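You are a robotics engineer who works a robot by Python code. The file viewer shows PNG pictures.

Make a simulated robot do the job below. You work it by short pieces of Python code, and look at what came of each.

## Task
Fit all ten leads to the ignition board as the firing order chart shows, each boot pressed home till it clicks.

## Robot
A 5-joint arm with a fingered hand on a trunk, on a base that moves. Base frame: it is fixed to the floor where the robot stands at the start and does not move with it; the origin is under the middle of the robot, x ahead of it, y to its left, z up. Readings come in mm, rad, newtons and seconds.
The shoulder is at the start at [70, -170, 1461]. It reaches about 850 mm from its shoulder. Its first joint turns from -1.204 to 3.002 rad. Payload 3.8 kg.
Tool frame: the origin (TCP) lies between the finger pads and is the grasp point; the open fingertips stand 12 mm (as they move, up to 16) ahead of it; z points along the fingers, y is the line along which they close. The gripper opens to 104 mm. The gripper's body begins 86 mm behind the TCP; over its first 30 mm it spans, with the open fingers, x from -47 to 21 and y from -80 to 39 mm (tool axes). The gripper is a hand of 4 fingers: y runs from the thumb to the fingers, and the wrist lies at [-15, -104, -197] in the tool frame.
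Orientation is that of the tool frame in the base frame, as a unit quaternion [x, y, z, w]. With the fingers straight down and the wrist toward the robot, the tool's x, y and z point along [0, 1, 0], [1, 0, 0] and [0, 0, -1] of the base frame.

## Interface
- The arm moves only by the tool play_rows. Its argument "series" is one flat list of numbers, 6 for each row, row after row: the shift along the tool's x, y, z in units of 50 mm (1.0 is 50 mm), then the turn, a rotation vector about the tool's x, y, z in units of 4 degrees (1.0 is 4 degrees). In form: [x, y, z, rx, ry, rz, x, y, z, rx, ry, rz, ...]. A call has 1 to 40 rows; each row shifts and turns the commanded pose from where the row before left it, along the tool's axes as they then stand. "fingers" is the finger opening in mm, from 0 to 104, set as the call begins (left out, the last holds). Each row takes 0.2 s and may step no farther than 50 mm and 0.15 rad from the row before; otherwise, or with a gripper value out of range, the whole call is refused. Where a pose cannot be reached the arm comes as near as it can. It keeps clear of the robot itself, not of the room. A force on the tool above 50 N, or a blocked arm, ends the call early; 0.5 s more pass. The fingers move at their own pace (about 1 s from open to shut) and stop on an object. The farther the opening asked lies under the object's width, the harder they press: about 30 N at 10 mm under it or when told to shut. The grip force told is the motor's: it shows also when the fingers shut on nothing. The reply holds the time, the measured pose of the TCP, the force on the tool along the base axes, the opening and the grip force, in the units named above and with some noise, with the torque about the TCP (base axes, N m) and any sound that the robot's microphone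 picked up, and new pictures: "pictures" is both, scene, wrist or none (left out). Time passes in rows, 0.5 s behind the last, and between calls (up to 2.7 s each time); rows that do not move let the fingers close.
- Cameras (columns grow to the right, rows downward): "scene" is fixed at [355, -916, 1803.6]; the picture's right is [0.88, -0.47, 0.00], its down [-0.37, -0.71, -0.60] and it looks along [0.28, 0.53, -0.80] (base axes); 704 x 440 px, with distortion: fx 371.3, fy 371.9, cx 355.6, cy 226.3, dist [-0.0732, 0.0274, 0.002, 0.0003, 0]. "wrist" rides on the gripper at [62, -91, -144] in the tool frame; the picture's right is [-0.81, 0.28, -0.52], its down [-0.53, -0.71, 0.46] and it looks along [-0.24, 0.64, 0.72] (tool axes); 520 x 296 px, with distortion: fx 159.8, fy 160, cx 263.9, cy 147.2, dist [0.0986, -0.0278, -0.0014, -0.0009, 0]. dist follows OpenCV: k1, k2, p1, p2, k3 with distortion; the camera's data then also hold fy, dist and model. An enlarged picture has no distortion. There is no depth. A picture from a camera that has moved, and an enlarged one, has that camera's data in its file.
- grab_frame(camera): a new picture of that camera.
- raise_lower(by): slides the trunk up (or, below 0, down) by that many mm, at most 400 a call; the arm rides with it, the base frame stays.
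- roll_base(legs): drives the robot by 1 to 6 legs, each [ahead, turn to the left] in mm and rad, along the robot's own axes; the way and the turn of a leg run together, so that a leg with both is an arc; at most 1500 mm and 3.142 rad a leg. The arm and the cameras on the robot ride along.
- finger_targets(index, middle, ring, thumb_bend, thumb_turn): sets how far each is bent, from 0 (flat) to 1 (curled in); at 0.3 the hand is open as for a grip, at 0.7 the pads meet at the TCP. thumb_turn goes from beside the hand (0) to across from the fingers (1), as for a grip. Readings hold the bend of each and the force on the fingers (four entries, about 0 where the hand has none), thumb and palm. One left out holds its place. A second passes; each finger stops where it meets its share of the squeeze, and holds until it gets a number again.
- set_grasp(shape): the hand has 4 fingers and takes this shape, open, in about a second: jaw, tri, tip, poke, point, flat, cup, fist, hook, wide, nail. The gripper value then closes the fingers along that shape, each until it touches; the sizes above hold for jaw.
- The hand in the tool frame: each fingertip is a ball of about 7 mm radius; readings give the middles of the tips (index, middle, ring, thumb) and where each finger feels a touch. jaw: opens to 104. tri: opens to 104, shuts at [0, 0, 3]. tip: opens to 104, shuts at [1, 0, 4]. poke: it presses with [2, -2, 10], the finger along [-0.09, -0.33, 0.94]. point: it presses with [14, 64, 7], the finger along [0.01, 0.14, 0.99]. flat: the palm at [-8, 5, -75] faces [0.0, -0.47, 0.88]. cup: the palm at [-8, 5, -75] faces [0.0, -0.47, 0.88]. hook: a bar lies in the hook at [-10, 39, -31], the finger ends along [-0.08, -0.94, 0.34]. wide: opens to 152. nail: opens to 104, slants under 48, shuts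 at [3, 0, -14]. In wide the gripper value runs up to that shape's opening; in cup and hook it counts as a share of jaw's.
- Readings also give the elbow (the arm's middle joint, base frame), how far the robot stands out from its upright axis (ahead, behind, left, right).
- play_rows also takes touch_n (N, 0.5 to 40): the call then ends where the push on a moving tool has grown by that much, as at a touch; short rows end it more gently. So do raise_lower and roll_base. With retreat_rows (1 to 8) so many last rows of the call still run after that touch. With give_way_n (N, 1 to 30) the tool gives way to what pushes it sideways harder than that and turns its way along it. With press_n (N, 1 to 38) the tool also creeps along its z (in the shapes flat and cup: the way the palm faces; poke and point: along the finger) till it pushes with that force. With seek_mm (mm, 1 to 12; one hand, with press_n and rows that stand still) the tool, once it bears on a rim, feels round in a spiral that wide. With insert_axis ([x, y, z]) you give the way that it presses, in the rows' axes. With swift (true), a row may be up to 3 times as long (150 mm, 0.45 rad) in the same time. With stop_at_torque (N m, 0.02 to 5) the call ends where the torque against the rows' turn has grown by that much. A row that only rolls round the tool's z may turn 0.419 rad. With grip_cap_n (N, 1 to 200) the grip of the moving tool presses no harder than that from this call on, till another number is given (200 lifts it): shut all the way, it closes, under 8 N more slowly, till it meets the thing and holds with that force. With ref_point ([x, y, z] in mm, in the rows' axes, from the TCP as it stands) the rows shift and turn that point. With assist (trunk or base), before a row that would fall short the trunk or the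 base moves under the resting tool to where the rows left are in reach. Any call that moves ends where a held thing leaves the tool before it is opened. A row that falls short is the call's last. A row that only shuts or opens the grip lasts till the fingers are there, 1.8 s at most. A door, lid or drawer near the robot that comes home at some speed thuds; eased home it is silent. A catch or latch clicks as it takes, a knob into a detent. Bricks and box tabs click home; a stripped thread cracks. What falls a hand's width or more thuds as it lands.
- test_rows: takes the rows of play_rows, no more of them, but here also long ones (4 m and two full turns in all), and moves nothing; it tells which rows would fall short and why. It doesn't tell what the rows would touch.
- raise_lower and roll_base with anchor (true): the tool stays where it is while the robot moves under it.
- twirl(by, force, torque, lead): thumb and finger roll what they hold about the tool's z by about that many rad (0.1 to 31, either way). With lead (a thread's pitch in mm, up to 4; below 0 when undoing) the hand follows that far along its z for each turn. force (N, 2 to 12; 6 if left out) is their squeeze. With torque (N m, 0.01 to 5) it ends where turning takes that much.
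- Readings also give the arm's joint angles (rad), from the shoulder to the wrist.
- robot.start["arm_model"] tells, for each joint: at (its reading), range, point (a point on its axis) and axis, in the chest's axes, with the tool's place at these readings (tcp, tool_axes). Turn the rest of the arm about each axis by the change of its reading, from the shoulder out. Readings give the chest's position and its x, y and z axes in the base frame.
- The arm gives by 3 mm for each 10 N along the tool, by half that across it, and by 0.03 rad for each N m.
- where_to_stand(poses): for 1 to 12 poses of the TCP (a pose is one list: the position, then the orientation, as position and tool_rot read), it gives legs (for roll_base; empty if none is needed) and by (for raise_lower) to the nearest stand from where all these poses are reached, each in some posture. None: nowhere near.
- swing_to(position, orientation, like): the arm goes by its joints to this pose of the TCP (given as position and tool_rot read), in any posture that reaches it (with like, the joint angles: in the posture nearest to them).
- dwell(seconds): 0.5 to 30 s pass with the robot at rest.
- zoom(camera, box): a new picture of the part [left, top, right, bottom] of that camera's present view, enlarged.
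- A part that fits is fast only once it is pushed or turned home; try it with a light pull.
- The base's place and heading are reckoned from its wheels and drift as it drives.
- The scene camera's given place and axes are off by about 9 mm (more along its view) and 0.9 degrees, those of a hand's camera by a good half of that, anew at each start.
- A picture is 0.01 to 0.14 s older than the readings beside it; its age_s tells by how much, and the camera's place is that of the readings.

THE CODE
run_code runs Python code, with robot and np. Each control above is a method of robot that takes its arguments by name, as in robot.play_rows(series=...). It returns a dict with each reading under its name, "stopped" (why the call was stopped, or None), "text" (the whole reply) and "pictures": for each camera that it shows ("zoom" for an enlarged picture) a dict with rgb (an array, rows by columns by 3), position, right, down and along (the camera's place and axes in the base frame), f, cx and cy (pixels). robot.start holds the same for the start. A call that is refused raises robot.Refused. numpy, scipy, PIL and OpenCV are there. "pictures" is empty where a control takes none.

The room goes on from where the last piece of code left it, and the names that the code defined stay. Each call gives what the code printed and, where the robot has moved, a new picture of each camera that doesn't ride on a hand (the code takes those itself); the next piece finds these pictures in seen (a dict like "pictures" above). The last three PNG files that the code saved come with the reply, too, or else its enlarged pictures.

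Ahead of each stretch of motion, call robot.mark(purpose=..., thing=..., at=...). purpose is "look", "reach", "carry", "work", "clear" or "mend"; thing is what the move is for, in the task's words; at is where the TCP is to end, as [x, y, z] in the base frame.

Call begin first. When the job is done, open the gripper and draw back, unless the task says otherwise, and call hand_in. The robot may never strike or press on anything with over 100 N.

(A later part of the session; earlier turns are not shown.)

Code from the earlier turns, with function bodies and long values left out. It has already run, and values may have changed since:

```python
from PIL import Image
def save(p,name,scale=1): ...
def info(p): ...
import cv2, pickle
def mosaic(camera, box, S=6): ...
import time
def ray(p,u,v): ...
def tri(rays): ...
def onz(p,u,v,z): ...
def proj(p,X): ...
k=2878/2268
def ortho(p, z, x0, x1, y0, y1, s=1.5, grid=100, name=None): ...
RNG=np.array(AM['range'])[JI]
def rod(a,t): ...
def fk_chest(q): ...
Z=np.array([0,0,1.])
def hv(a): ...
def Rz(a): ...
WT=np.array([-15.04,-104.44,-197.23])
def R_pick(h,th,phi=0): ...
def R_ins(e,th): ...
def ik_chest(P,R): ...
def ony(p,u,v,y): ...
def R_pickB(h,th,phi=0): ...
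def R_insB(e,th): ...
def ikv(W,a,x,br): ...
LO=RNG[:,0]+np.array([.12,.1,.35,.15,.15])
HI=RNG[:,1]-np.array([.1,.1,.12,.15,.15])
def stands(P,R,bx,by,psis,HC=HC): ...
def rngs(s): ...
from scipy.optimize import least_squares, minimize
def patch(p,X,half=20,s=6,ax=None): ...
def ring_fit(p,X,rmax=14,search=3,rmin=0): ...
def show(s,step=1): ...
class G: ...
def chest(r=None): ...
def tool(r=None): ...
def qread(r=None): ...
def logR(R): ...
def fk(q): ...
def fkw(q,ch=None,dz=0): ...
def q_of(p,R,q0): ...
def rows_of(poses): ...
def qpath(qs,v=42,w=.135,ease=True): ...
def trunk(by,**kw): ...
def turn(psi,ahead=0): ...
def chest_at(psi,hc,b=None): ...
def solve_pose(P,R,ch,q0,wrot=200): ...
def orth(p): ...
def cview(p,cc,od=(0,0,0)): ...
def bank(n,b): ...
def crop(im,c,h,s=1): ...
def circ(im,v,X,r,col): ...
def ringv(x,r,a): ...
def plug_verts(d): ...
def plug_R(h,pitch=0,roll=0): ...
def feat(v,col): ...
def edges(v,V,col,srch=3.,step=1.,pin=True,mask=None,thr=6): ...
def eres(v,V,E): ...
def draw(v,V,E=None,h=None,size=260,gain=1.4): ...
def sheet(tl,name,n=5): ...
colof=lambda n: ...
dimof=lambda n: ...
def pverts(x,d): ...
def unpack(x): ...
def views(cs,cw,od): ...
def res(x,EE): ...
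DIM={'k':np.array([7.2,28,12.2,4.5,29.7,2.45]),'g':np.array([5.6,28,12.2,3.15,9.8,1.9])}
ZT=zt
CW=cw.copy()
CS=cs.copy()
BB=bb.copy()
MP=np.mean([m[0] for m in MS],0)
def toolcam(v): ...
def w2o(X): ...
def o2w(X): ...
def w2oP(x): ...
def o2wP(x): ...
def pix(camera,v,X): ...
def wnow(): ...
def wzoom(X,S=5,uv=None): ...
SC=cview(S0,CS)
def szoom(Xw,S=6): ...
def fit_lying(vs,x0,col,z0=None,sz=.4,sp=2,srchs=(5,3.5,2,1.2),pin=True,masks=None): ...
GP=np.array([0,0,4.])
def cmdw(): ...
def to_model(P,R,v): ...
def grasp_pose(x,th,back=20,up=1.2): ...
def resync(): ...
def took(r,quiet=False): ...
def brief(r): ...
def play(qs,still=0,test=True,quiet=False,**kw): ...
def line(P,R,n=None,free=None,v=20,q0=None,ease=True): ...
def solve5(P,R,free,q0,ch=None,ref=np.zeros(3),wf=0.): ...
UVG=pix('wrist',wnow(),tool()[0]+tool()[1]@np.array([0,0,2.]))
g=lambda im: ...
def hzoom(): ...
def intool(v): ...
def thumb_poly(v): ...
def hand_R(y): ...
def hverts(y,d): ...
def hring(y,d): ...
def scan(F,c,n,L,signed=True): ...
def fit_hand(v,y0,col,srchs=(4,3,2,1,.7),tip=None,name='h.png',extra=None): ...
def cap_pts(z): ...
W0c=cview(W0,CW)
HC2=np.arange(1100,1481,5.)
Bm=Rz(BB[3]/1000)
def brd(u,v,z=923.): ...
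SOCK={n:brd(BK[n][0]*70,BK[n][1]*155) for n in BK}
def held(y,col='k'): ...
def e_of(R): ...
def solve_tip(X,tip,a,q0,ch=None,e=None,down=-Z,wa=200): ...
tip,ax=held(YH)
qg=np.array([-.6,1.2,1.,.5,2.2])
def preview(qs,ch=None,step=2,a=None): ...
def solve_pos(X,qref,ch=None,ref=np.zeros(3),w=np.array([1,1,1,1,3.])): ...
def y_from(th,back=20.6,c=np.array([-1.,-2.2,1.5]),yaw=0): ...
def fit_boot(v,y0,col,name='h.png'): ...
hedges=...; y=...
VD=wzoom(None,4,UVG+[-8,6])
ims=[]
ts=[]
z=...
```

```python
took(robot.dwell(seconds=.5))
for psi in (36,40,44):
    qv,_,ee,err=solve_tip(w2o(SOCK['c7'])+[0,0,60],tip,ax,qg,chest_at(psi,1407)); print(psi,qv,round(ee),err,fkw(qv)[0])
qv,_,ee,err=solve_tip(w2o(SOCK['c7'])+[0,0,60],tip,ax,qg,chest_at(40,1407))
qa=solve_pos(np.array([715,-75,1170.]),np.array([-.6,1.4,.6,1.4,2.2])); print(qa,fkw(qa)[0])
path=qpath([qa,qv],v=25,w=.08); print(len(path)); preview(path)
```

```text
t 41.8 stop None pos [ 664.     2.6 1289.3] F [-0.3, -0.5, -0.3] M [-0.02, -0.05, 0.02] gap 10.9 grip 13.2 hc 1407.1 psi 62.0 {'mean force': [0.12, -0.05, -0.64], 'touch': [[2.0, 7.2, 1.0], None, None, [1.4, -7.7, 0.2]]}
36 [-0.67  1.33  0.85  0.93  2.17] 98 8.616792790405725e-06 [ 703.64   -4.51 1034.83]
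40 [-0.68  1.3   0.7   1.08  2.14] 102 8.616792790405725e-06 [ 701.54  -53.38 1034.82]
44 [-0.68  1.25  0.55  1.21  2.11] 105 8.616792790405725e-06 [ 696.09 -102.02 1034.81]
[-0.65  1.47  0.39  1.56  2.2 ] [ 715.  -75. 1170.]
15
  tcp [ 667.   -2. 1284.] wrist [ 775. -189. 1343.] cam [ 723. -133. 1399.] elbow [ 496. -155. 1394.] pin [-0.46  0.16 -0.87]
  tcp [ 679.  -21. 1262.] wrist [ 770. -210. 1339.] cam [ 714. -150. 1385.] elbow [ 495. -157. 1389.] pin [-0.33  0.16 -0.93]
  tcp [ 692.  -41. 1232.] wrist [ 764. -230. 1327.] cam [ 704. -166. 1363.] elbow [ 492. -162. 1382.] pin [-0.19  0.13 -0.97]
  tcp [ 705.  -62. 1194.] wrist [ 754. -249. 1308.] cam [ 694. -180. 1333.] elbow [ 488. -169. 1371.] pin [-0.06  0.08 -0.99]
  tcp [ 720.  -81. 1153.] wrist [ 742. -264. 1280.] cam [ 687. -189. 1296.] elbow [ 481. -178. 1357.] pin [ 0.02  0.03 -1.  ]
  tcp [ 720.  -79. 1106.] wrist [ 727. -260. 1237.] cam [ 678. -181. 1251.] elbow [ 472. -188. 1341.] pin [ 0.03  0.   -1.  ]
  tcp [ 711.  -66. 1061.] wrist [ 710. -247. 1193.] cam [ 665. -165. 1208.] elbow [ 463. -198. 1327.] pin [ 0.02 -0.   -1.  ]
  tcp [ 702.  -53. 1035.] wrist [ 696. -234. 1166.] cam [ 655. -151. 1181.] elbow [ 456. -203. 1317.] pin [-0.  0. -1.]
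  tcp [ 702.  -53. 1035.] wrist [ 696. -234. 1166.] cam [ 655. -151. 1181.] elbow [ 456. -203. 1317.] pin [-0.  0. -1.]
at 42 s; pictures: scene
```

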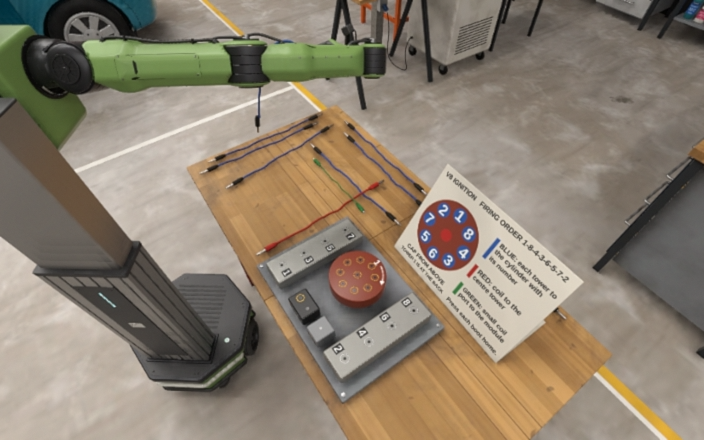

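```python
play(qpath([qa,path[11]],v=25,w=.08),still=3); print(G.last['finger forces'],G.last['fingertips'])
def look(box=[200,60,420,280],wb=[130,70,400,296],name='a.png'):
    a=robot.zoom(camera='scene',box=box)['pictures']['zoom']; b=robot.zoom(camera='wrist',box=wb)['pictures']['zoom']
    G.sv=cview(a,CS); G.wv=cview(b,CW); G.wv['r']=G.last; G.sv['cache']={}; G.wv['cache']={}
    h=a['rgb'].shape[0]; bb=cv2.resize(g(b['rgb']),(int(b['rgb'].shape[1]*h/b['rgb'].shape[0]),h),interpolation=cv2.INTER_CUBIC)
    Image.fromarray(np.hstack([a['rgb'],bb])).save(name)
look()
VD=wzoom(None,6,UVG+[2,6]); Image.fromarray(g(VD['rgb'])).save('h.png')
```

```text
t 48.7 stop None pos [ 716.3  -74.1 1083.5] F [0.1, -0.9, -0.4] M [-0.02, -0.03, -0.04] gap 1.9 grip 21.3 hc 1407.1 psi 62.0 {'mean force': [0.21, -0.04, -0.44], 'touch': [[4.1, 5.9, -13.6], [-11.2, 2.6, -31.7], None, [-0.1, -10.0, -18.4]]}
[6.9, 0.7, 0.0, 0.0, 2.4, 0.1] [[2.6, 2.4, 3.7], [-8.0, -1.6, -59.4], [-25.2, -4.0, -66.0], [-0.4, -6.8, 1.4]]
at 49 s; pictures: scene, a.png, h.png
```

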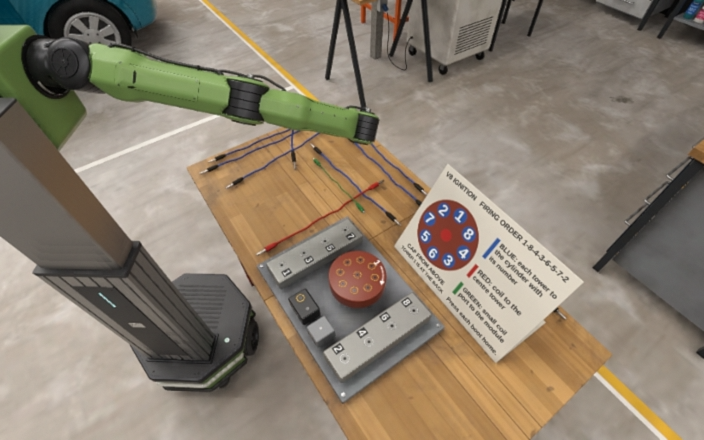

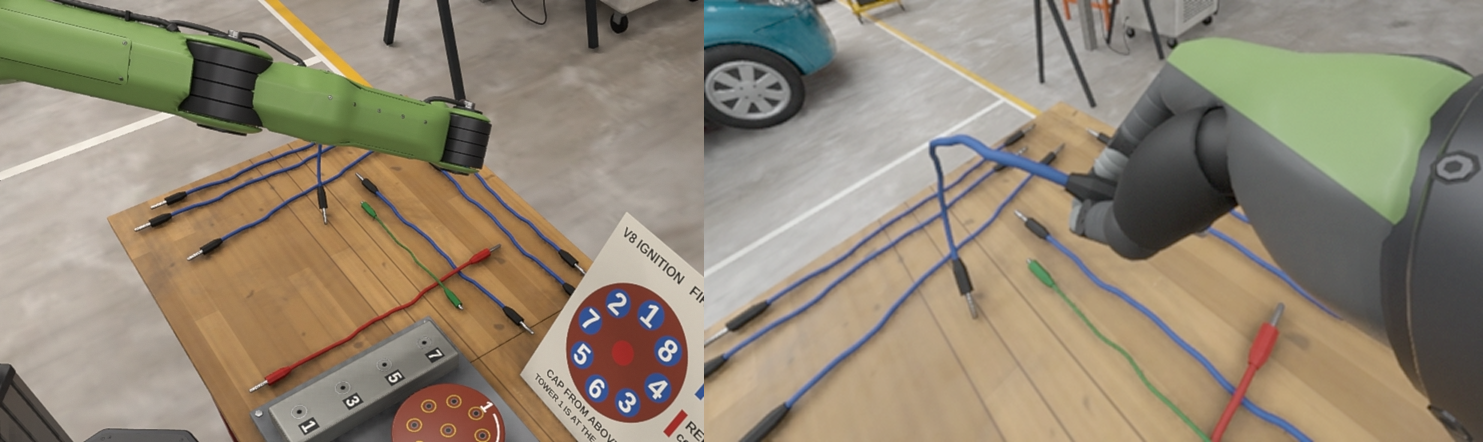

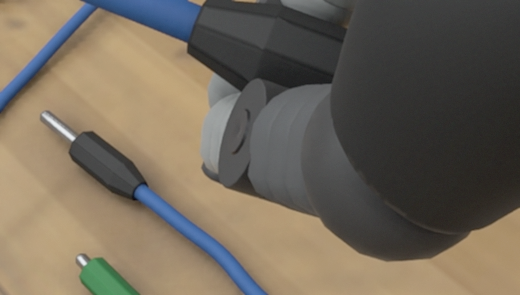

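```python
_hedges_full=hedges
def hedges_nopin(v,y,col,srch):
    E,P2,R3=_hedges_full(v,y,col,srch); return E,P2[:0],R3
hedges=hedges_nopin
y=fit_hand(VD,y_from(95,back=18,c=np.array([1.,-2,-15])),'k',srchs=(5,4,3,2,1)); hedges=_hedges_full
tipc,axc=held(y)
ch=chest()
def solve_gen(f,q0,ch=None,free_z=True):
    ch=ch or chest()
    def F(x):
        p,R=fkw(x[:5],ch,x[5]); return np.r_[f(p,R,x[:5]),x[5]*(1e-3 if free_z else 1)]
    s=least_squares(F,np.r_[np.clip(q0,LO+1e-3,HI-1e-3),0.],bounds=(np.r_[LO,-400],np.r_[HI,1484-ch[0][2]]),x_scale=[1,1,1,1,1,300]); return s.x[:5],s.x[5],s.fun
for tgt in ([520,-110,885],[560,-120,885],[480,-110,885]):
    q,dz,r=solve_gen(lambda p,R,q:np.r_[p-tgt,100*((R@axc)[2]+.15),20*R[2,1]],np.array([-.7,1.0,1.4,0,1.5]),free_z=False)
    p,R=fkw(q); print(q,r,'pin dir',R@axc,'tip',p+R@tipc,'z',R[:,2],'y',R[:,1],'cam',p+R@MP,'wrist',p+R@WT)
```

```text
in hand [-20.06  -4.16 -13.2   97.21  -5.37   3.14] tip [-49.39  -6.94 -16.91] grip at 23.1 n 5 0 16 res 0.41
[-1.03  1.13  1.19  0.75  1.13] [ 0.11  0.02 -0.15 -0.19  1.52  0.15] pin dir [ 0.91 -0.38 -0.15] tip [ 567.53 -132.76  887.17] z [-0.23  0.15 -0.96] y [0.31 0.95 0.08] cam [ 468.35 -201.45 1033.63] wrist [ 548.12 -243.29 1062.12]
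[-1.    1.15  1.13  0.67  1.33] [-0.  0. -0.  0.  0.  0.] pin dir [ 0.82 -0.56 -0.15] tip [ 602.24 -151.34  887.75] z [-0.24  0.13 -0.96] y [0.48 0.87 0.  ] cam [ 497.85 -189.93 1041.44] wrist [ 569.23 -244.52 1070.59]
[-1.03  1.05  1.19  0.88  0.94] [ 0.28  0.05 -0.38 -0.45  4.22  0.38] pin dir [ 0.96 -0.25 -0.15] tip [ 530.01 -127.19  886.1 ] z [-0.22  0.25 -0.94] y [0.19 0.96 0.21] cam [ 435.14 -225.67 1017.65] wrist [ 518.42 -261.33 1044.44]
at 49 s; pictures: h.png
```

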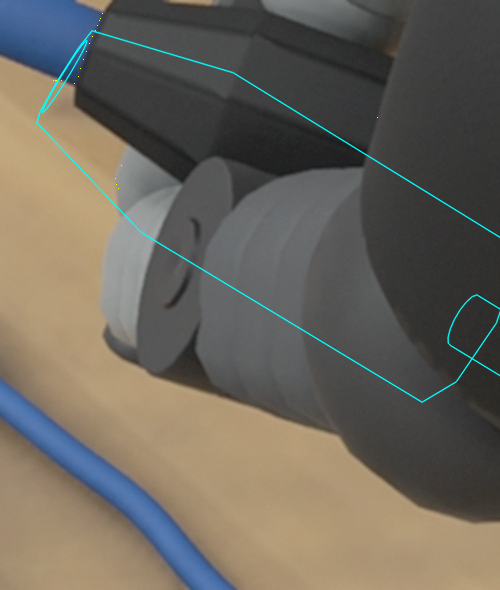

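```python
robot.mark(purpose='mend',thing='blue lead slipped in the pinch: lay it down to grip anew',at=[560,-115,877])
qd,dz,r=solve_gen(lambda p,R,q:np.r_[p-[560,-115,877],100*((R@axc)[2]+.28),40*R[2,1]],np.array([-1,1.15,1.13,.67,1.33]),free_z=False); print(qd,r,fkw(qd)[1][:,2])
qm,dz,r=solve_gen(lambda p,R,q:np.r_[p-[572,-118,935],100*((R@axc)[2]+.4),10*R[2,1]],qd,free_z=False); print(qm,r)
path=qpath([qm,qd],v=24,w=.09); preview(path,a=axc)
assert np.abs(fkw(qd)[0]-[560,-115,877]).max()<1
play(path,still=1); look([200,90,400,260])
```

```text
[-0.92  1.07  1.07  0.68  1.52] [-0.  0.  0.  0. -0. -0.] [-0.29  0.27 -0.92]
[-0.96  1.19  0.95  1.    1.6 ] [ 0.  0.  0.  0. -0. -0.]
  tcp [ 709.  -78. 1076.] wrist [ 717. -255. 1212.] cam [ 667. -176. 1224.] elbow [ 467. -195. 1335.] pin [ 0.47 -0.68 -0.56]
  tcp [ 680.  -92. 1047.] wrist [ 703. -259. 1194.] cam [ 645. -185. 1200.] elbow [ 462. -203. 1335.] pin [ 0.55 -0.66 -0.5 ]
  tcp [ 648. -107. 1015.] wrist [ 682. -265. 1169.] cam [ 618. -195. 1171.] elbow [ 454. -213. 1332.] pin [ 0.62 -0.63 -0.47]
  tcp [ 616. -118.  982.] wrist [ 655. -270. 1141.] cam [ 587. -205. 1140.] elbow [ 443. -225. 1326.] pin [ 0.66 -0.61 -0.44]
  tcp [ 583. -120.  948.] wrist [ 622. -271. 1109.] cam [ 552. -207. 1105.] elbow [ 429. -238. 1316.] pin [ 0.69 -0.59 -0.41]
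  tcp [ 563. -116.  907.] wrist [ 583. -263. 1074.] cam [ 517. -196. 1064.] elbow [ 409. -251. 1300.] pin [ 0.69 -0.64 -0.35]
  tcp [ 560. -115.  877.] wrist [ 558. -255. 1052.] cam [ 499. -183. 1035.] elbow [ 395. -258. 1285.] pin [ 0.64 -0.71 -0.28]
  tcp [ 560. -115.  877.] wrist [ 558. -255. 1052.] cam [ 499. -183. 1035.] elbow [ 395. -258. 1285.] pin [ 0.64 -0.71 -0.28]
t 52.1 stop None pos [ 562.8 -114.4  877.1] F [-0.1, -0.5, 0.6] M [0.01, -0.03, 0.04] gap 0.5 grip 13.9 hc 1405.3 psi 62.0 {'touch': [[4.9, 4.9, -15.1], None, None, [2.1, -11.4, -17.8]]}
at 52 s; pictures: scene, a.png
```

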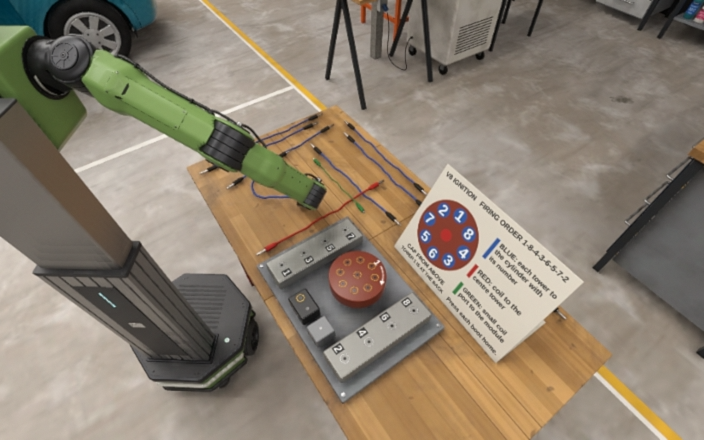

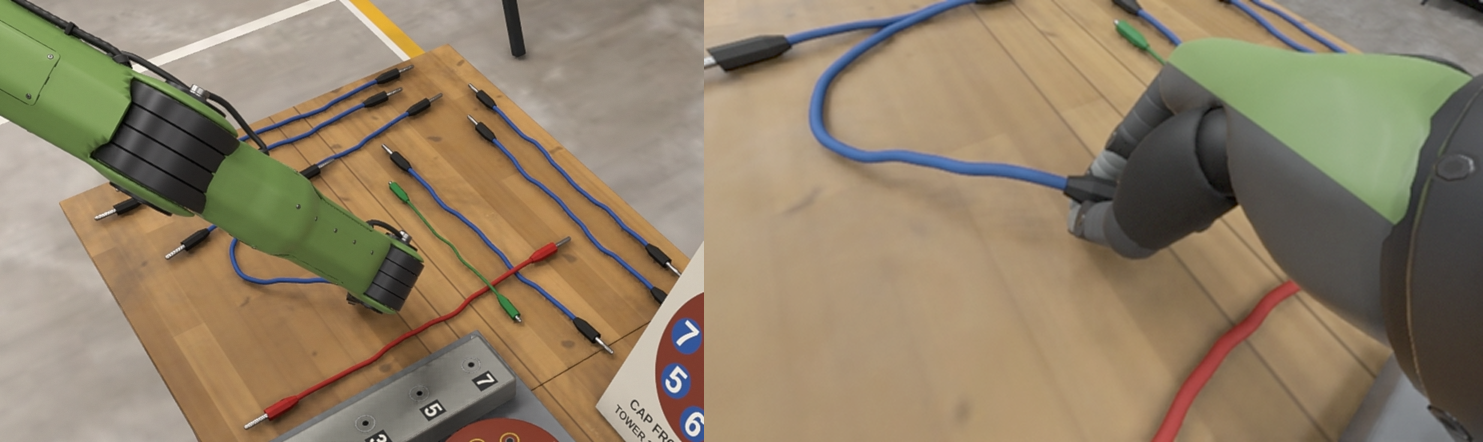

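```python
play([G.q],still=2,fingers=45)
play(qpath([qm,solve_pos(np.array([590,-125,975.]),qm)],v=30))
took(robot.set_grasp(shape='tri')); print(G.last['fingertips'],G.last['bend'])
look([200,90,400,260],[100,40,400,296])
```

```text
t 54.5 stop None pos [ 563.  -114.3  877.1] F [0.2, -0.3, -0.1] M [-0.03, 0.0, 0.0] gap 47.1 grip 0.1 hc 1405.3 psi 62.0 {'mean force': [-0.11, -0.2, -0.3]}
t 55.8 stop None pos [ 589.8 -124.1  978.4] F [1.0, -0.3, -0.2] M [0.03, -0.02, -0.02] gap 45.6 grip 0.0 hc 1407.7 psi 62.0 
t 56.8 stop None pos [ 589.7 -124.3  978.2] F [-0.4, 0.1, 0.1] M [0.03, 0.0, 0.01] gap 94.3 grip 0.0 hc 1407.6 psi 62.0 
[[8.5, 57.2, 3.0], [-9.3, 55.0, 4.9], [-25.6, -6.9, -54.9], [0.3, -58.8, 1.1]] [0.31, 0.33, 0.95, 0.35, 0.98]
at 57 s; pictures: scene, a.png
```

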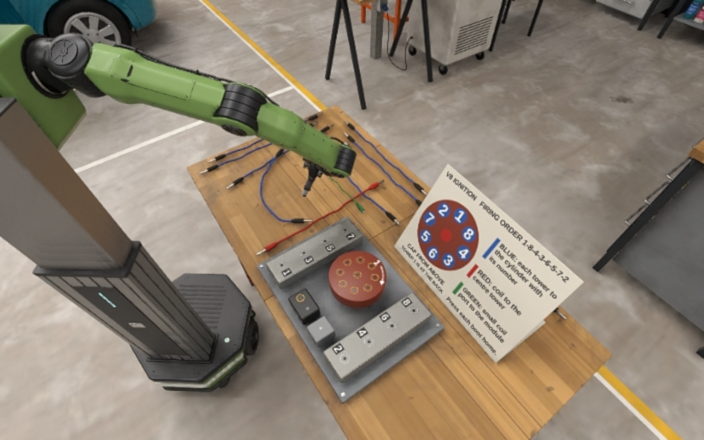

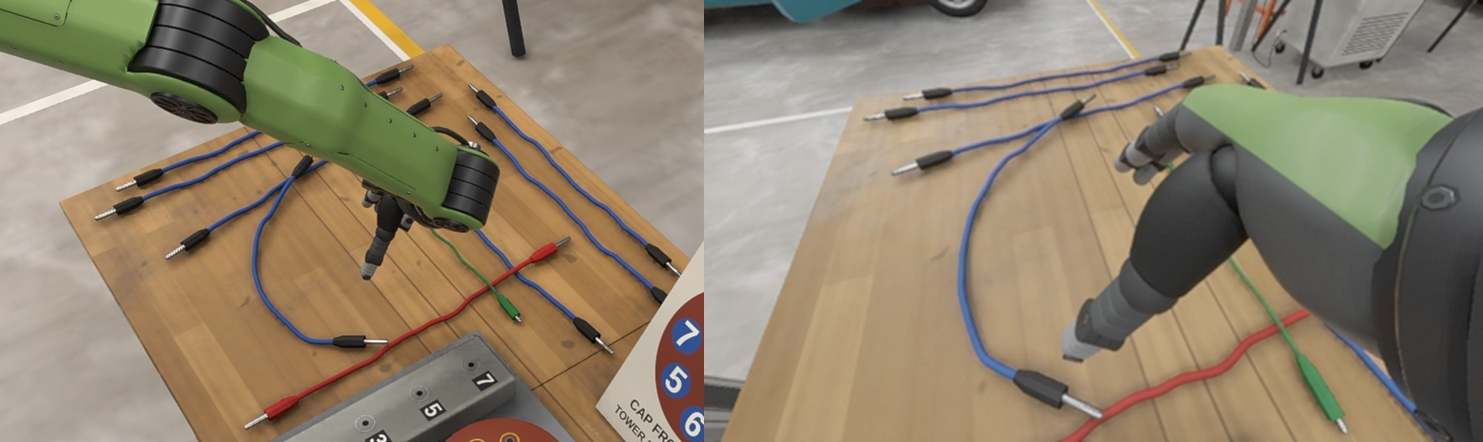

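```python
def sview(Xw):
    """scene zoom, expressed in the odometry frame"""
    p=szoom(Xw); B=Rz(-G.od[2]/1000); q=dict(p); q['position']=w2o(p['position'])
    for a in ('right','down','along'): q[a]=B@p[a]
    return q
def init_from(v,front,rear,z=None):
    z=ZT+7.2 if z is None else z; a=onz(v,*front,z); b=onz(v,*rear,z); return np.r_[a,np.degrees(np.arctan2(a[1]-b[1],a[0]-b[0])),0,0]
x0=w2oP(init_from(G.sv,(365,342),(333,341))); print(x0)
v=wzoom(x0[:3]); sv=sview(o2w(x0[:3]))
xs,Es,st=fit_lying([sv],x0,'k'); print('scene',xs,st)
xp,EE,st=fit_lying([v],xs,'k'); print('wrist',xp,st)
sheet([draw(sv,pverts(xs,DIM['k'])),draw(v,pverts(xp,DIM['k']))],'a.png')
THB=np.array([.3,-12.7,2.5])
def grasp3(x,th,opt='A',back=18.5,phi=10,up=.3,r=7.2):
    A=plug_R(x[3],x[4],0); Rp=A@Rz(np.radians(x[3])).T
    R=Rp@(R_pick(x[3],th,phi) if opt=='A' else R_pickB(x[3],th,-phi)); side=-1 if opt=='A' else 1
    return x[:3]-back*A[:,0]+side*(r+5.5)*A[:,1]+up*A[:,2]-R@(THB+[0,7.2-r,0]),R
P_,R_=grasp3(xp,50); psis=np.arange(-40,100,4)
print('pick'); show([s for s in stands(P_,R_,0,0,psis,HC2) if s[2][0]<2])
for e in (0,15,30,50):
    print('T1 e',e); show([s for s in stands(w2o(SOCK['T1'])+[0,0,20],R_ins(e,50),0,0,psis,HC2) if s[2][0]<2])
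```

```text
[ 542.98 -186.57  870.77  -29.24    0.      0.  ]
scene [ 543.58 -184.94  870.77  -26.52   -0.68    4.43] (142, 0.2549648971843055)
wrist [ 543.97 -185.67  870.72  -31.01   -0.79    9.76] (141, 0.2277702096424366)
pick
   psi 20 hc 1227 [-0.53  1.09  2.23 -0.62  0.23] elbow [ 177. -438. 1080.]
   psi 24 hc 1373 [-0.48  0.65  1.8  -0.27 -0.17] elbow [ 127. -356. 1121.]
T1 e 0
   psi 8 hc 1253 [ 0.16  0.86  1.67 -1.22  2.16] elbow [ 193. -404. 1040.]
   psi 12 hc 1287 [ 0.01  0.95  1.63 -1.14  2.34] elbow [ 191. -415. 1090.]
   psi 16 hc 1313 [-0.15  1.03  1.59 -1.08  2.53] elbow [ 198. -424. 1139.]
   psi 20 hc 1333 [-0.31  1.12  1.56 -1.03  2.73] elbow [ 213. -430. 1187.]
T1 e 15
   psi -16 hc 1306 [ 0.54  0.23  1.29 -0.82  1.33] elbow [ 187. -309. 1038.]
   psi -12 hc 1348 [ 0.47  0.3   1.23 -0.71  1.42] elbow [ 181. -316. 1073.]
   psi -8 hc 1370 [ 0.41  0.38  1.21 -0.65  1.51] elbow [ 179. -323. 1092.]
   psi -4 hc 1382 [ 0.34  0.46  1.21 -0.62  1.62] elbow [ 176. -334. 1106.]
   psi 0 hc 1387 [ 0.26  0.55  1.24 -0.61  1.73] elbow [ 174. -347. 1116.]
   psi 4 hc 1387 [ 0.18  0.65  1.27 -0.61  1.86] elbow [ 172. -363. 1125.]
   psi 8 hc 1382 [ 0.07  0.75  1.32 -0.62  2.02] elbow [ 171. -382. 1137.]
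   psi 8 hc 1259 [-1.03  2.12  1.64 -0.72 -2.57] elbow [ 296. -423. 1326.]
   psi 12 hc 1371 [-0.06  0.88  1.38 -0.64  2.21] elbow [ 174. -404. 1154.]
   psi 12 hc 1264 [-0.94  1.93  1.65 -0.73 -2.74] elbow [ 276. -441. 1311.]
   psi 16 hc 1352 [-0.25  1.05  1.45 -0.67  2.48] elbow [ 183. -431. 1183.]
T1 e 30
   psi 0 hc 1133 [-0.71  2.18  1.62 -0.32 -2.85] elbow [ 218. -448. 1263.]
   psi 16 hc 1309 [-0.49  1.34  1.45 -0.34  2.72] elbow [ 199. -466. 1237.]
   psi 20 hc 1439 [-0.19  0.92  1.   -0.08  2.25] elbow [ 206. -395. 1234.]
T1 e 50
   psi 16 hc 1280 [-0.53  1.44  1.23  0.19  2.63] elbow [ 217. -466. 1243.]
   psi 20 hc 1328 [-0.49  1.3   1.09  0.25  2.52] elbow [ 220. -449. 1239.]
   psi 24 hc 1371 [-0.44  1.18  0.92  0.35  2.43] elbow [ 233. -425. 1241.]
   psi 28 hc 1404 [-0.39  1.09  0.73  0.46  2.37] elbow [ 252. -400. 1251.]
   psi 32 hc 1424 [-0.33  1.03  0.51  0.59  2.33] elbow [ 274. -374. 1254.]
at 59 s; pictures: a.png
```

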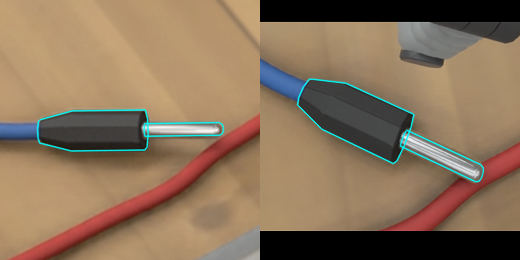

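```python
def fit_free(vs,x0,col,srchs=(3,2,1.2),pin=True,masks=None,sz=4,sp=20,shift=1.0,zlow=True):
    """several views; views after the first may be shifted a little (odometry / reading noise)"""
    d=DIM['g' if col=='g' else 'k']; n=len(vs); x=np.r_[np.array(x0,float),np.zeros(3*(n-1))]
    def VV(y,i): return pverts(y[:6],d)+(0 if i==0 else y[3+3*i:6+3*i])
    for srch in srchs:
        EE=[edges(v,VV(x,i),col,srch=srch,pin=pin,mask=masks[i] if masks else None) for i,v in enumerate(vs)]
        f=lambda y:np.concatenate([eres(v,VV(y,i),E)/1.5 for i,(v,E) in enumerate(zip(vs,EE))])
        def gg(y):
            r=f(y); fs=srch/2; r=np.sign(r)*fs*np.sqrt(np.log1p((r/fs)**2))
            low=(pverts(y[:6],d)[:,2].min()-ZT)/.5 if zlow else (y[2]-x0[2])/sz
            return np.r_[r,low,y[4]/sp,y[5]/20,y[6:]/shift]
        x=least_squares(gg,x).x
    r=f(x)*1.5; return x[:6],x[6:],(len(r),round(float(np.median(abs(r))),2))
v=wzoom(x0[:3]); sv=sview(o2w(x0[:3]))
print(fit_lying([sv],xs,'k')[0],fit_lying([v],xp,'k')[0])
xp,sh,st=fit_free([v,sv],xp,'k'); print(xp,sh,st)
sheet([draw(sv,pverts(xp,DIM['k'])+sh),draw(v,pverts(xp,DIM['k']))],'a.png')
P_,R_=grasp3(xp,50); show([s for s in stands(P_,R_,0,0,np.arange(10,34,1),HC2) if s[2][0]<2])
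```

```text
[ 543.57 -184.94  870.77  -26.53   -0.67    4.45] [ 543.97 -185.65  870.73  -31.     -0.91    9.76]
[ 543.91 -185.67  873.95  -31.09   -6.18    8.51] [-1.27 -0.83 -0.95] (277, 0.24)
   psi 18 hc 1193 [-0.47  1.07  2.32 -0.71  0.14] elbow [ 168. -439. 1039.]
   psi 19 hc 1262 [-0.47  0.81  2.14 -0.55 -0.12] elbow [ 127. -397. 1042.]
   psi 20 hc 1322 [-0.46  0.65  1.96 -0.39 -0.26] elbow [ 108. -361. 1068.]
   psi 21 hc 1370 [-0.43  0.56  1.79 -0.25 -0.35] elbow [ 103. -337. 1098.]
   psi 22 hc 1411 [-0.4   0.49  1.63 -0.13 -0.41] elbow [ 106. -313. 1124.]
   psi 23 hc 1448 [-0.36  0.44  1.47 -0.01 -0.45] elbow [ 114. -295. 1150.]
   psi 24 hc 1480 [-0.31  0.4   1.31  0.1  -0.48] elbow [ 124. -279. 1175.]
at 61 s; pictures: a.png
```

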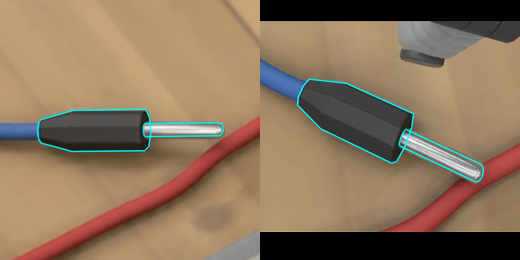

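```python
G.gain=1.033
def heading(): c,A=chest(); return np.degrees(np.arctan2(A[1,0],A[0,0]))
def turn(psi,ahead=0):
    h0=heading(); d=np.radians(psi-h0)/G.gain; r=took(robot.roll_base(legs=[[float(ahead),float(d)]])); print('   turn asked %.2f got %.2f'%(np.degrees(d),heading()-h0)); return r
xw=o2wP(xp); G.od_before=G.od.copy()
od_pred=G.od*21/62
od_keep=G.od.copy(); G.od=od_pred; xn=w2oP(xw); G.od=od_keep
P_,R_=grasp3(xn,50); sl=[s for s in stands(P_,R_,0,0,np.arange(16,28,.25),HC2) if s[2][0]<2]; s=min(sl,key=lambda s:abs(s[1]-1345)); show([s])
psi_t,hc_t,q_t=s[:3]
robot.mark(purpose='reach',thing='blue lead for tower 1, first boot',at=[float(a) for a in P_])
qm=(G.q+q_t)/2; pm=fkw(qm)[0]; print(pm)
path=qpath([q_t]); preview(path,step=3)
```

```text
psi 20 hc 1344 [-0.44  0.6   1.88 -0.33 -0.31] elbow [ 102. -351. 1081.]
[552.69  32.95 871.44]
  tcp [ 587. -118.  966.] wrist [ 641. -259. 1131.] cam [ 562. -208. 1123.] elbow [ 442. -227. 1332.] pin [ 0.22 -0.12 -0.97]
  tcp [571. -57. 904.] wrist [ 582. -211. 1066.] cam [ 505. -165. 1036.] elbow [ 412. -243. 1293.] pin [ 0.54  0.   -0.84]
  tcp [552.  34. 871.] wrist [ 517. -125. 1025.] cam [453. -84. 968.] elbow [ 377. -244. 1242.] pin [ 0.81  0.08 -0.58]
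  tcp [531. 143. 889.] wrist [ 453.  -14. 1028.] cam [411.  19. 950.] elbow [ 338. -223. 1184.] pin [ 0.96  0.13 -0.25]
  tcp [511. 217. 939.] wrist [ 407.   65. 1066.] cam [386.  90. 978.] elbow [ 309. -191. 1142.] pin [ 0.98  0.18 -0.01]
  tcp [511. 217. 939.] wrist [ 407.   65. 1066.] cam [386.  90. 978.] elbow [ 309. -191. 1142.] pin [ 0.98  0.18 -0.01]
at 61 s; pictures: none, as the robot has not moved
```

```python
def tob(X): return (np.asarray(X)-[BB[0],BB[1],0])@Bm
sp=lambda u,v,z:tob(onz(SC,u*k,v*k,z)).round().tolist()
print('plate',[sp(*a,873) for a in [(418,866),(850,632),(1310,1158),(828,1522)]])
print('bankL',[sp(*a,923) for a in [(463,855),(845,643),(921,715),(528,947)]])
print('bankR',[sp(*a,923) for a in [(735,1275),(1158,992),(1248,1097),(818,1405)]])
print('coil',[sp(*a,923) for a in [(568,1020),(650,974),(718,1070),(636,1120)]])
print('mod',[sp(*a,923) for a in [(655,1155),(738,1105),(790,1177),(705,1230)]])
print('cap',[sp(*a,948) for a in [(762,912),(1033,912),(897,797)]])
print('chart',[sp(*a,863.5) for a in [(1070,775),(1561,1335),(1803,1140)]], tob(tri([ray(SC,1326*k,382*k),ray(W0c,1345,178)])[0]), tob(onz(W0c,1148,377,863.5)))
print('table',[sp(*a,863.5) for a in [(795,102),(2143,1305),(1820,1635),(800,1615),(455,1033),(125,375)]])
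print('B8 left tip',onz(W0c,1117,329,870.7),onz(W0c,1137,343,870.7),onz(W0c,1200,385,867),'right tip',onz(SC,1906*k,1124*k,870.7),onz(SC,1858*k,1085*k,870.7))
```

```text
plate [[-158.0, 227.0, 873.0], [162.0, 228.0, 873.0], [160.0, -222.0, 873.0], [-157.0, -224.0, 873.0]]
bankL [[-137.0, 185.0, 923.0], [132.0, 188.0, 923.0], [139.0, 114.0, 923.0], [-135.0, 109.0, 923.0]]
bankR [[-137.0, -113.0, 923.0], [136.0, -114.0, 923.0], [135.0, -188.0, 923.0], [-137.0, -188.0, 923.0]]
coil [[-138.0, 57.0, 923.0], [-87.0, 56.0, 923.0], [-86.0, -15.0, 923.0], [-136.0, -14.0, 923.0]]
mod [[-138.0, -37.0, 923.0], [-88.0, -38.0, 923.0], [-87.0, -86.0, 923.0], [-137.0, -85.0, 923.0]]
cap [[-22.0, 40.0, 948.0], [100.0, -45.0, 948.0], [83.0, 60.0, 948.0]]
chart [[215.0, 56.0, 864.0], [205.0, -365.0, 864.0], [396.0, -369.0, 864.0]] [ 362.63   49.67 1126.68] [405.01  48.4  863.5 ]
table [[466.0, 765.0, 864.0], [466.0, -529.0, 864.0], [199.0, -530.0, 864.0], [-189.0, -248.0, 864.0], [-188.0, 118.0, 864.0], [-149.0, 765.0, 863.0]]
B8 left tip [ 965.15 -331.2   870.7 ] [ 968.12 -358.73  870.7 ] [ 988.98 -451.36  867.  ] right tip [1033.06 -823.26  870.7 ] [1027.11 -794.08  870.7 ]
at 61 s; pictures: none, as the robot has not moved
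```

```python
BOX={'table':([-190,-531,700],[467,766,ZT]),'plate':([-160,-226,800],[162,229,874]),'bankL':([-139,111,800],[139,190,923]),'bankR':([-139,-190,800],[139,-111,923]),'coil':([-139,-16,800],[-85,58,923]),'mod':([-139,-87,800],[-85,-36,923])}
G.done={}   # socket -> lead
def sdf(Xw):
    X=tob(Xw); D={}
    for n,(a,b) in BOX.items():
        d=np.maximum(np.array(a)-X,X-np.array(b)); D[n]=np.linalg.norm(np.maximum(d,0),axis=-1)+np.minimum(d.max(-1),0)
    def cyl(c,r,z1):
        d=np.stack([np.hypot(X[...,0]-c[0],X[...,1]-c[1])-r,X[...,2]-z1],-1); return np.linalg.norm(np.maximum(d,0),axis=-1)+np.minimum(d.max(-1),0)
    D['cap']=cyl((40,0),76,948)
    nf=np.array([-263,153.]); nf/=np.linalg.norm(nf); nb=np.array([263,42.]); nb/=np.linalg.norm(nb); uz=X[...,[0,2]]
    d=np.stack([(uz-[206,ZT])@nf,(uz-[406,ZT])@nb,X[...,1]-56,-369-X[...,1],X[...,2]-1130],-1); D['chart']=np.maximum(d.max(-1),np.linalg.norm(np.maximum(np.stack([d[...,:2].max(-1),d[...,2:4].max(-1)],-1),0),axis=-1)*(d.max(-1)>0))
    for n in G.done:
        c=tob(SOCK[n]); D['boot '+n]=np.minimum(cyl(c,7.8,c[2]+30),cyl(c,4.5,c[2]+48))
    return D
def hand_spheres(gap=12):
    S=[]
    for nm,x in (('idx',8.5),('mid',-9)):
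        S+=[(nm+'tip',x,6.5+gap/2,3.5,6),(nm+'DIP',x,19+gap/2.4,-8,8),(nm+'PIP',x*1.1,32+gap/4,-27,9.5),(nm+'MCP',x*1.2,28,-62,12)]
    S+=[('ringP',-28,18,-36,9),('ringD',-27,-2,-40,9),('ringT',-26,-6,-58,8),('ringM',-33,26,-62,12),('thtip',0,-6.5-gap/2,2.5,6),('thIP',0,-21-gap/2.4,-11,9.5),('thMCP',-2,-38-gap/5,-38,14),('thbase',-5,-40,-75,22),
        ('palm',-13,8,-88,33),('palm2',-13,-25,-110,34),('palm3',-15,-50,-130,37),('flange',-15,-71,-153,42),('wrist',-15,-104,-197,47),('cam',62,-91,-148,19),('stalk',35,-93,-165,13)]
    return [s[0] for s in S],np.array([s[1:4] for s in S],float),np.array([s[4] for s in S],float)
def clear(q,ch=None,gap=12,extra=None,od=None,top=3):
    ch=ch or chest(); pc,Rc,pts,_=fk_chest(q); p=ch[0]+ch[1]@pc; R=ch[1]@Rc; nm,C,r=hand_spheres(gap); X=p+C@R.T
    el=ch[0]+ch[1]@pts[2]; W=p+R@WT
    X=np.vstack([X,[W+(el-W)*t for t in (.25,.5,.75,1)]]); r=np.r_[r,46,55,55,72]; nm=nm+['fore1','fore2','fore3','elbow']
    if extra is not None: X=np.vstack([X,p+R@extra]); r=np.r_[r,0.5]; nm=nm+['pin']
    od=G.od if od is None else od; D=sdf(X@Rz(od[2]/1000).T+[od[0],od[1],0])
    L=sorted((float(d[i]-r[i]),nm[i],o) for o,d in D.items() for i in np.argsort(d-r)[:top])
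    return [(round(a,1),b,c) for a,b,c in L[:top]]
def pathclear(qs,ch=None,**kw): return min((clear(q,ch,top=1,**kw)[0]+(i,) for i,q in enumerate(qs)))
def route(q1,bump=0,n=8,ch=None,q0=None,via=None):
    """joint interpolation, pulled onto a straight (or arched) TCP line"""
    ch=ch or chest(); q0=G.q if q0 is None else q0; p0=fkw(q0,ch)[0]; p1=fkw(q1,ch)[0]; out=[]
    for t in np.arange(1,n)/n:
        X=p0+(p1-p0)*t+4*t*(1-t)*(bump*Z+(0 if via is None else np.array(via))); qr=q0+(q1-q0)*t
        def f(q): return np.r_[fkw(q,ch)[0]-X,60*(q-qr)]
        out.append(least_squares(f,np.clip(qr,RNG[:,0]+.06,RNG[:,1]-.06),bounds=(RNG[:,0]+.05,RNG[:,1]-.05)).x)
    return out+[q1]
path=qpath(route(q_t,10)); preview(path,step=3); print(len(path),pathclear(path,gap=60))
def turnclear(q,psi,hc=None,**kw):
    c,A=chest(); h0=heading(); return min(clear(q,chest_at(a,c[2] if hc is None else hc),top=1,**kw)[0]+(round(a),) for a in np.linspace(h0,psi,15))
print(turnclear(q_t,psi_t,gap=32))
```

```text
tcp [ 588. -115.  977.] wrist [ 650. -256. 1140.] cam [ 569. -206. 1134.] elbow [ 447. -222. 1338.] pin [ 0.2  -0.11 -0.97]
  tcp [575. -51. 970.] wrist [ 640. -202. 1122.] cam [ 552. -172. 1105.] elbow [ 450. -218. 1334.] pin [ 0.4   0.12 -0.91]
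  tcp [560.  18. 962.] wrist [ 614. -145. 1105.] cam [ 529. -127. 1067.] elbow [ 447. -218. 1324.] pin [ 0.59  0.36 -0.73]
  tcp [545.  86. 951.] wrist [ 565.  -86. 1093.] cam [ 498.  -72. 1028.] elbow [ 436. -223. 1306.] pin [ 0.75  0.48 -0.45]
  tcp [531. 147. 945.] wrist [ 484.  -20. 1086.] cam [ 445.   -3. 1002.] elbow [ 400. -233. 1256.] pin [ 0.9   0.4  -0.16]
  tcp [511. 217. 939.] wrist [ 407.   65. 1066.] cam [386.  90. 978.] elbow [ 309. -191. 1142.] pin [ 0.98  0.18 -0.01]
  tcp [511. 217. 939.] wrist [ 407.   65. 1066.] cam [386.  90. 978.] elbow [ 309. -191. 1142.] pin [ 0.98  0.18 -0.01]
16 (61.8, 'thtip', 'table', 15)
(64.4, 'thtip', 'table', 20)
at 61 s; pictures: none, as the robot has not moved
```

```python
play(path,fingers=32); turn(psi_t); print(G.last['fingertips'],G.last['bend'])
G.od=G.od*heading()/62; xn=w2oP(xw)
v=wzoom(xn[:3],4); sv=sview(o2w(xn[:3]))
x1,EE,st=fit_lying([v],xn,'k',z0=xn[2],sp=8); print(xn,x1,st)
xp,sh,st=fit_free([v,sv],x1,'k',shift=3); print(xp,sh,st)
sheet([draw(sv,pverts(xp,DIM['k'])+sh,size=400,h=90),draw(v,pverts(xp,DIM['k']),size=400,h=170)],'a.png')
```

```text
t 67.3 stop None pos [511.7 217.5 936.9] F [0.2, -0.2, 0.2] M [-0.01, -0.02, -0.03] gap 30.5 grip 0.1 hc 1406.1 psi 62.0 
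t 69.7 stop None pos [ 527.8 -173.6  937.5] F [0.4, -0.5, -1.3] M [0.0, -0.01, 0.02] gap 30.5 grip 0.0 hc 1406.1 psi 20.7 
   turn asked -40.62 got -41.27
[[8.5, 23.1, 4.1], [-9.5, 22.9, 3.1], [-25.1, -6.5, -56.2], [-0.4, -24.8, 3.2]] [0.58, 0.58, 0.95, 0.58, 1.0]
[ 542.6  -189.69  873.95  -31.58   -6.18    8.51] [ 536.26 -192.06  873.98  -30.76   -4.8     2.94] (111, 0.32590195572579744)
[ 537.37 -192.08  873.43  -30.93   -5.21    4.55] [3.67 0.52 0.95] (250, 0.28)
at 70 s; pictures: scene, a.png
```

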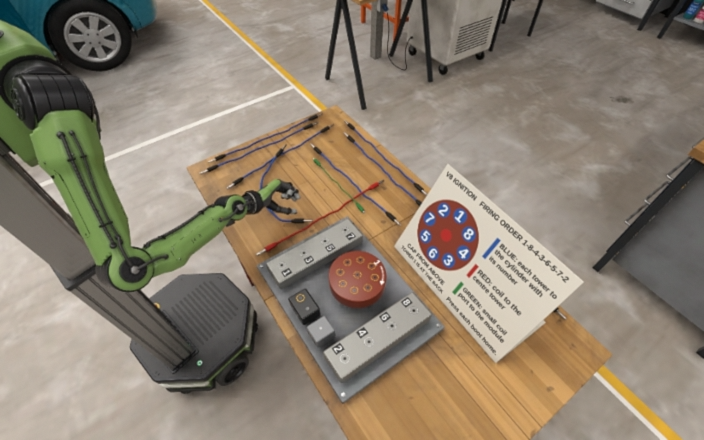

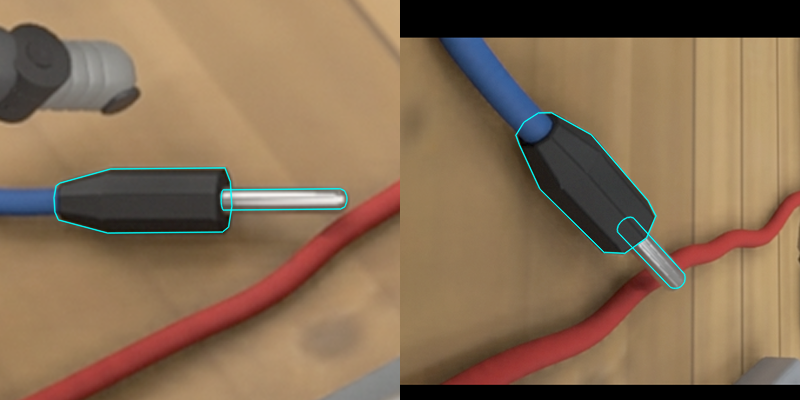

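```python
def tipcheck(sh,name='a.png',h=70,s=5):
    p,R=tool(); sv=sview(o2w(p)); im=g(sv['rgb']); c=proj(sv,p+sh); big=crop(im,c,h,s); v2=dict(sv); v2.update(f=sv['f']*s,cx=(sv['cx']-(int(c[0])-h)+.5)*s-.5,cy=(sv['cy']-(int(c[1])-h)+.5)*s-.5)
    for i in (0,1,3): circ(big,v2,p+R@np.array(G.last['fingertips'][i])+sh,6.5,(0,255,0))
    Image.fromarray(big).save(name)
tipcheck(sh); print(G.last['robot x, y, heading'],G.last['chest position'])
```

```text
[-0.7, 0.4, 0.365] [1.5, 1.3, 1406.1]
at 70 s; pictures: a.png
```

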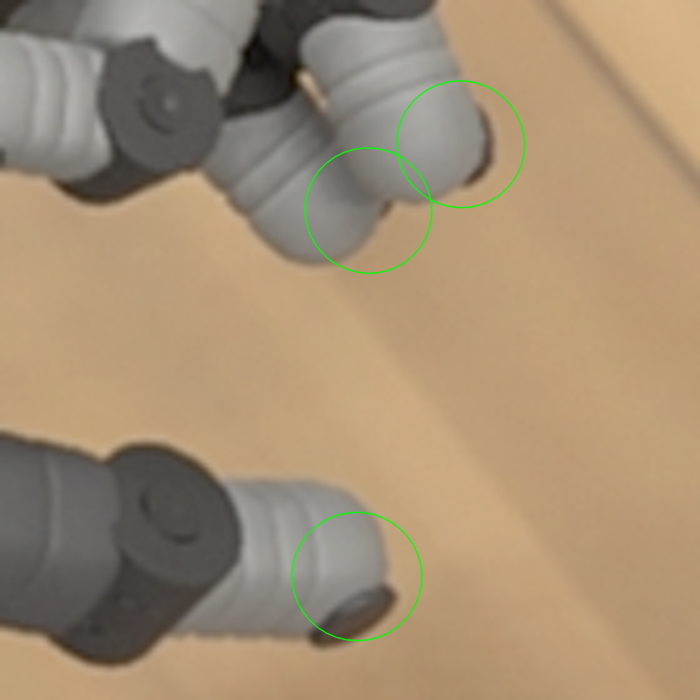

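```python
def solve_grasp(P,R,ch=None,q0=None,hc_pref=None,wz=.004,wth=.35,wphi=1.):
    """thumb point and heading exact; pitch, roll and trunk height share the rest"""
    ch=ch or chest(); q0=G.q if q0 is None else q0; X=P+R@GP; yy=R[:,1]
    def f(p,B,q):
        w=np.degrees(logR(B@R.T)); hh=np.cross(yy,Z); hh/=np.linalg.norm(hh); ll=np.cross(Z,hh)
        return np.r_[3*(p+B@GP-X),2*w[2],wth*(w@ll),wphi*(w@hh)]
    def F(x):
        p,B=fkw(x[:5],ch,x[5]); return np.r_[f(p,B,x),wz*(ch[0][2]+x[5]-(hc_pref or ch[0][2]))]
    s=least_squares(F,np.r_[q0,min(0,1483-ch[0][2])],bounds=(np.r_[RNG[:,0]+.03,-500],np.r_[RNG[:,1]-.03,1484-ch[0][2]]),x_scale=[1,1,1,1,1,300])
    return s.x[:5],s.x[5],(s.fun[:6]/[3,3,3,2,wth,wphi]).round(1)
xg=xp.copy(); xg[:3]+=plug_R(*xp[3:6])[:,0]*1.5
P_,R_=grasp3(xg,50); q,dz,e=solve_grasp(*to_model(P_,R_,v),hc_pref=1345); print(q-G.q,dz,e)
print(clear(q,chest_at(heading(),chest()[0][2]+dz),gap=32,top=5))
p,R=fkw(q,dz=dz); print([(p+R@np.array(f))[2].round(1) for f in G.last['fingertips']])
assert -110<dz<-30
play(qpath([q])); trunk(dz+14)
v=wzoom(xp[:3],4); v['r']=G.last; sv=sview(o2w(xn[:3]))
sheet([draw(sv,pverts(xp,DIM['k'])+sh,size=400,h=90),draw(v,pverts(xp,DIM['k']),size=400,h=170)],'a.png'); print(toolcam(v)[0],P_)
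```

```text
[-0.02  0.01 -0.04  0.06  0.03] -47.740799659107836 [ 0.  0. -0.  0.  0. -0.]
[(1.8, 'thtip', 'table'), (2.9, 'idxtip', 'table'), (5.7, 'thIP', 'table'), (10.5, 'idxDIP', 'table'), (15.1, 'midtip', 'table')]
[np.float64(872.0), np.float64(885.2), np.float64(932.3), np.float64(870.7)]
t 70.9 stop None pos [ 521.  -184.4  922.7] F [0.1, -0.5, 0.1] M [-0.02, -0.03, -0.01] gap 30.5 grip 0.0 hc 1406.1 psi 20.8 
t 71.8 stop None pos [ 521.  -185.7  889.1] F [0.1, -0.1, -0.3] M [0.02, 0.02, 0.01] gap 30.5 grip 0.1 hc 1372.8 psi 20.7 
[ 520.52 -185.66  888.97] [ 521.03 -182.94  876.33]
at 72 s; pictures: scene, a.png
```

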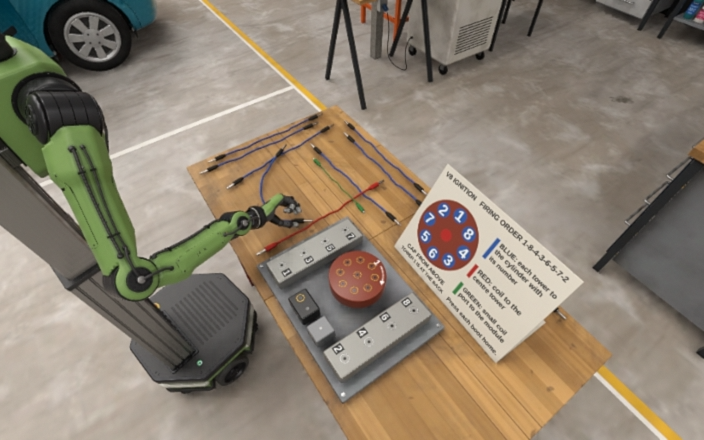

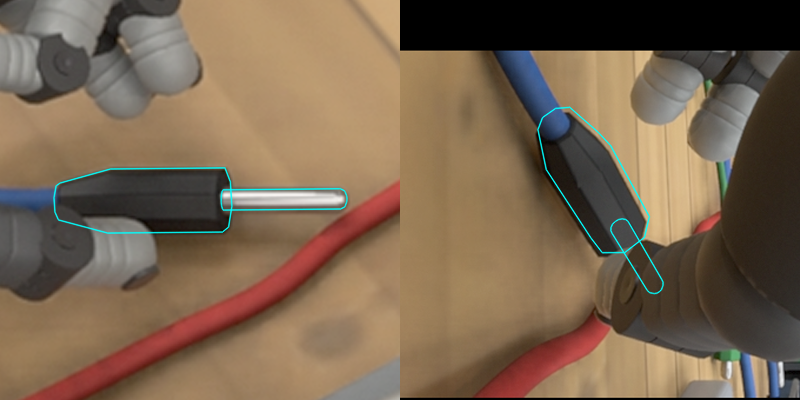

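```python
def thumb_mask(v,m=4):
    """pixels of the thumb (capsule chain), for any opening"""
    t=np.array(v['r']['fingertips'][3]); vt=intool(v); gap=-2*t[1]-13
    pts=[(t+[0,-1,-1],7.5),(np.array([0,-21-gap/2.4,-11]),11),(np.array([-2,-38-gap/5,-38]),16),(np.array([-5,-40,-75.]),25)]
    M=np.zeros(v['rgb'].shape[:2],np.uint8)
    for (a,ra),(b,rb) in zip(pts[:-1],pts[1:]):
        for s in np.linspace(0,1,8):
            c=a+(b-a)*s; u=proj(vt,c); cv2.circle(M,(int(u[0]),int(u[1])),int((ra+(rb-ra)*s)*v['f']/((c-vt['position'])@vt['along'])+m),1,-1)
    return lambda c:(not(0<=c[0]<M.shape[1] and 0<=c[1]<M.shape[0])) or M[int(c[1]),int(c[0])]>0
def refine(v,x,col,srchs=(2.5,1.5,1),pin=True):
    d=DIM['g' if col=='g' else 'k']; mk=thumb_mask(v); y=np.array(x)
    for srch in srchs:
        E=edges(v,pverts(y,d),col,srch=srch,step=.6,pin=pin,mask=mk)
        def gg(y):
            r=eres(v,pverts(y,d),E)/1.5; fs=srch/2
            return np.r_[np.sign(r)*fs*np.sqrt(np.log1p((r/fs)**2)),(y-x)/[2,2,.8,1,1.5,10]]
        y=least_squares(gg,y).x
    return y,E
x2,E=refine(v,xp,'k'); print(xp,x2,len(E))
xg=x2.copy(); xg[:3]+=plug_R(*xp[3:6])[:,0]*1.0
P_,R_=grasp3(xg,50,up=-1.2); print(P_,toolcam(v)[0])
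Pm,Rm=to_model(P_,R_,v); q,ang,e=solve5(Pm,Rm,Rm[:,1],G.q,ref=GP); print('arm only: pitch change',ang,e)
q,dz,e=solve_grasp(Pm,Rm,hc_pref=1360); print(q-G.q,dz,e)
p,R=fkw(q,dz=dz); print([(p+R@np.array(f))[2].round(1) for f in G.last['fingertips']])
```

```text
[ 537.37 -192.08  873.43  -30.93   -5.21    4.55] [ 537.47 -193.05  872.59  -30.96   -4.74    6.56] 132
[ 520.83 -183.72  874.11] [ 520.52 -185.66  888.97]
arm only: pitch change -1.0940760952863335 3.410605131648481e-13
[-0.    0.02  0.03 -0.03  0.02] -23.54050055545988 [-0. -0.  0. -0. -0.  0.]
[np.float64(869.4), np.float64(882.6), np.float64(929.8), np.float64(868.0)]
at 72 s; pictures: none, as the robot has not moved
```

```python
q,ang,e=solve5(Pm+[0,0,.5],Rm,Rm[:,1],G.q,ref=GP)
play(qpath([q],v=6),touch_n=3)
play([],still=4,fingers=0); print(G.last['finger forces'],G.last['fingertips'],G.last['bend'])
VB=wzoom(None,5,UVG+[3,3]); sv=sview(o2w(xn[:3])); c=proj(sv,tool()[0]+sh)
Image.fromarray(np.hstack([g(VB['rgb']),crop(g(sv['rgb']),c,80,3.25)[100:100+VB['rgb'].shape[0]]])).save('a.png')
```

```text
t 73.1 stop None pos [ 520.8 -183.   875.1] F [0.2, 0.6, 0.5] M [-0.02, 0.01, 0.0] gap 30.5 grip 0.0 hc 1372.3 psi 20.7 {'touch': [None, None, None, [3.4, -28.1, 12.2]]}
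t 75.0 stop None pos [ 520.5 -183.2  877.5] F [1.3, -0.8, 6.4] M [0.0, -0.02, 0.02] gap 7.1 grip 29.6 hc 1372.6 psi 20.7 {'mean force': [0.18, -0.23, 1.16], 'touch': [[5.8, 8.3, 3.7], None, None, None]}
[12.0, 0.0, 0.1, 0.0, 0.0, 0.0] [[5.4, 12.4, 3.1], [-8.8, 5.9, 0.6], [-24.3, -7.3, -60.8], [-4.0, -1.8, 0.1]] [0.67, 0.71, 0.99, 0.7, 1.0]
at 75 s; pictures: scene, a.png
```

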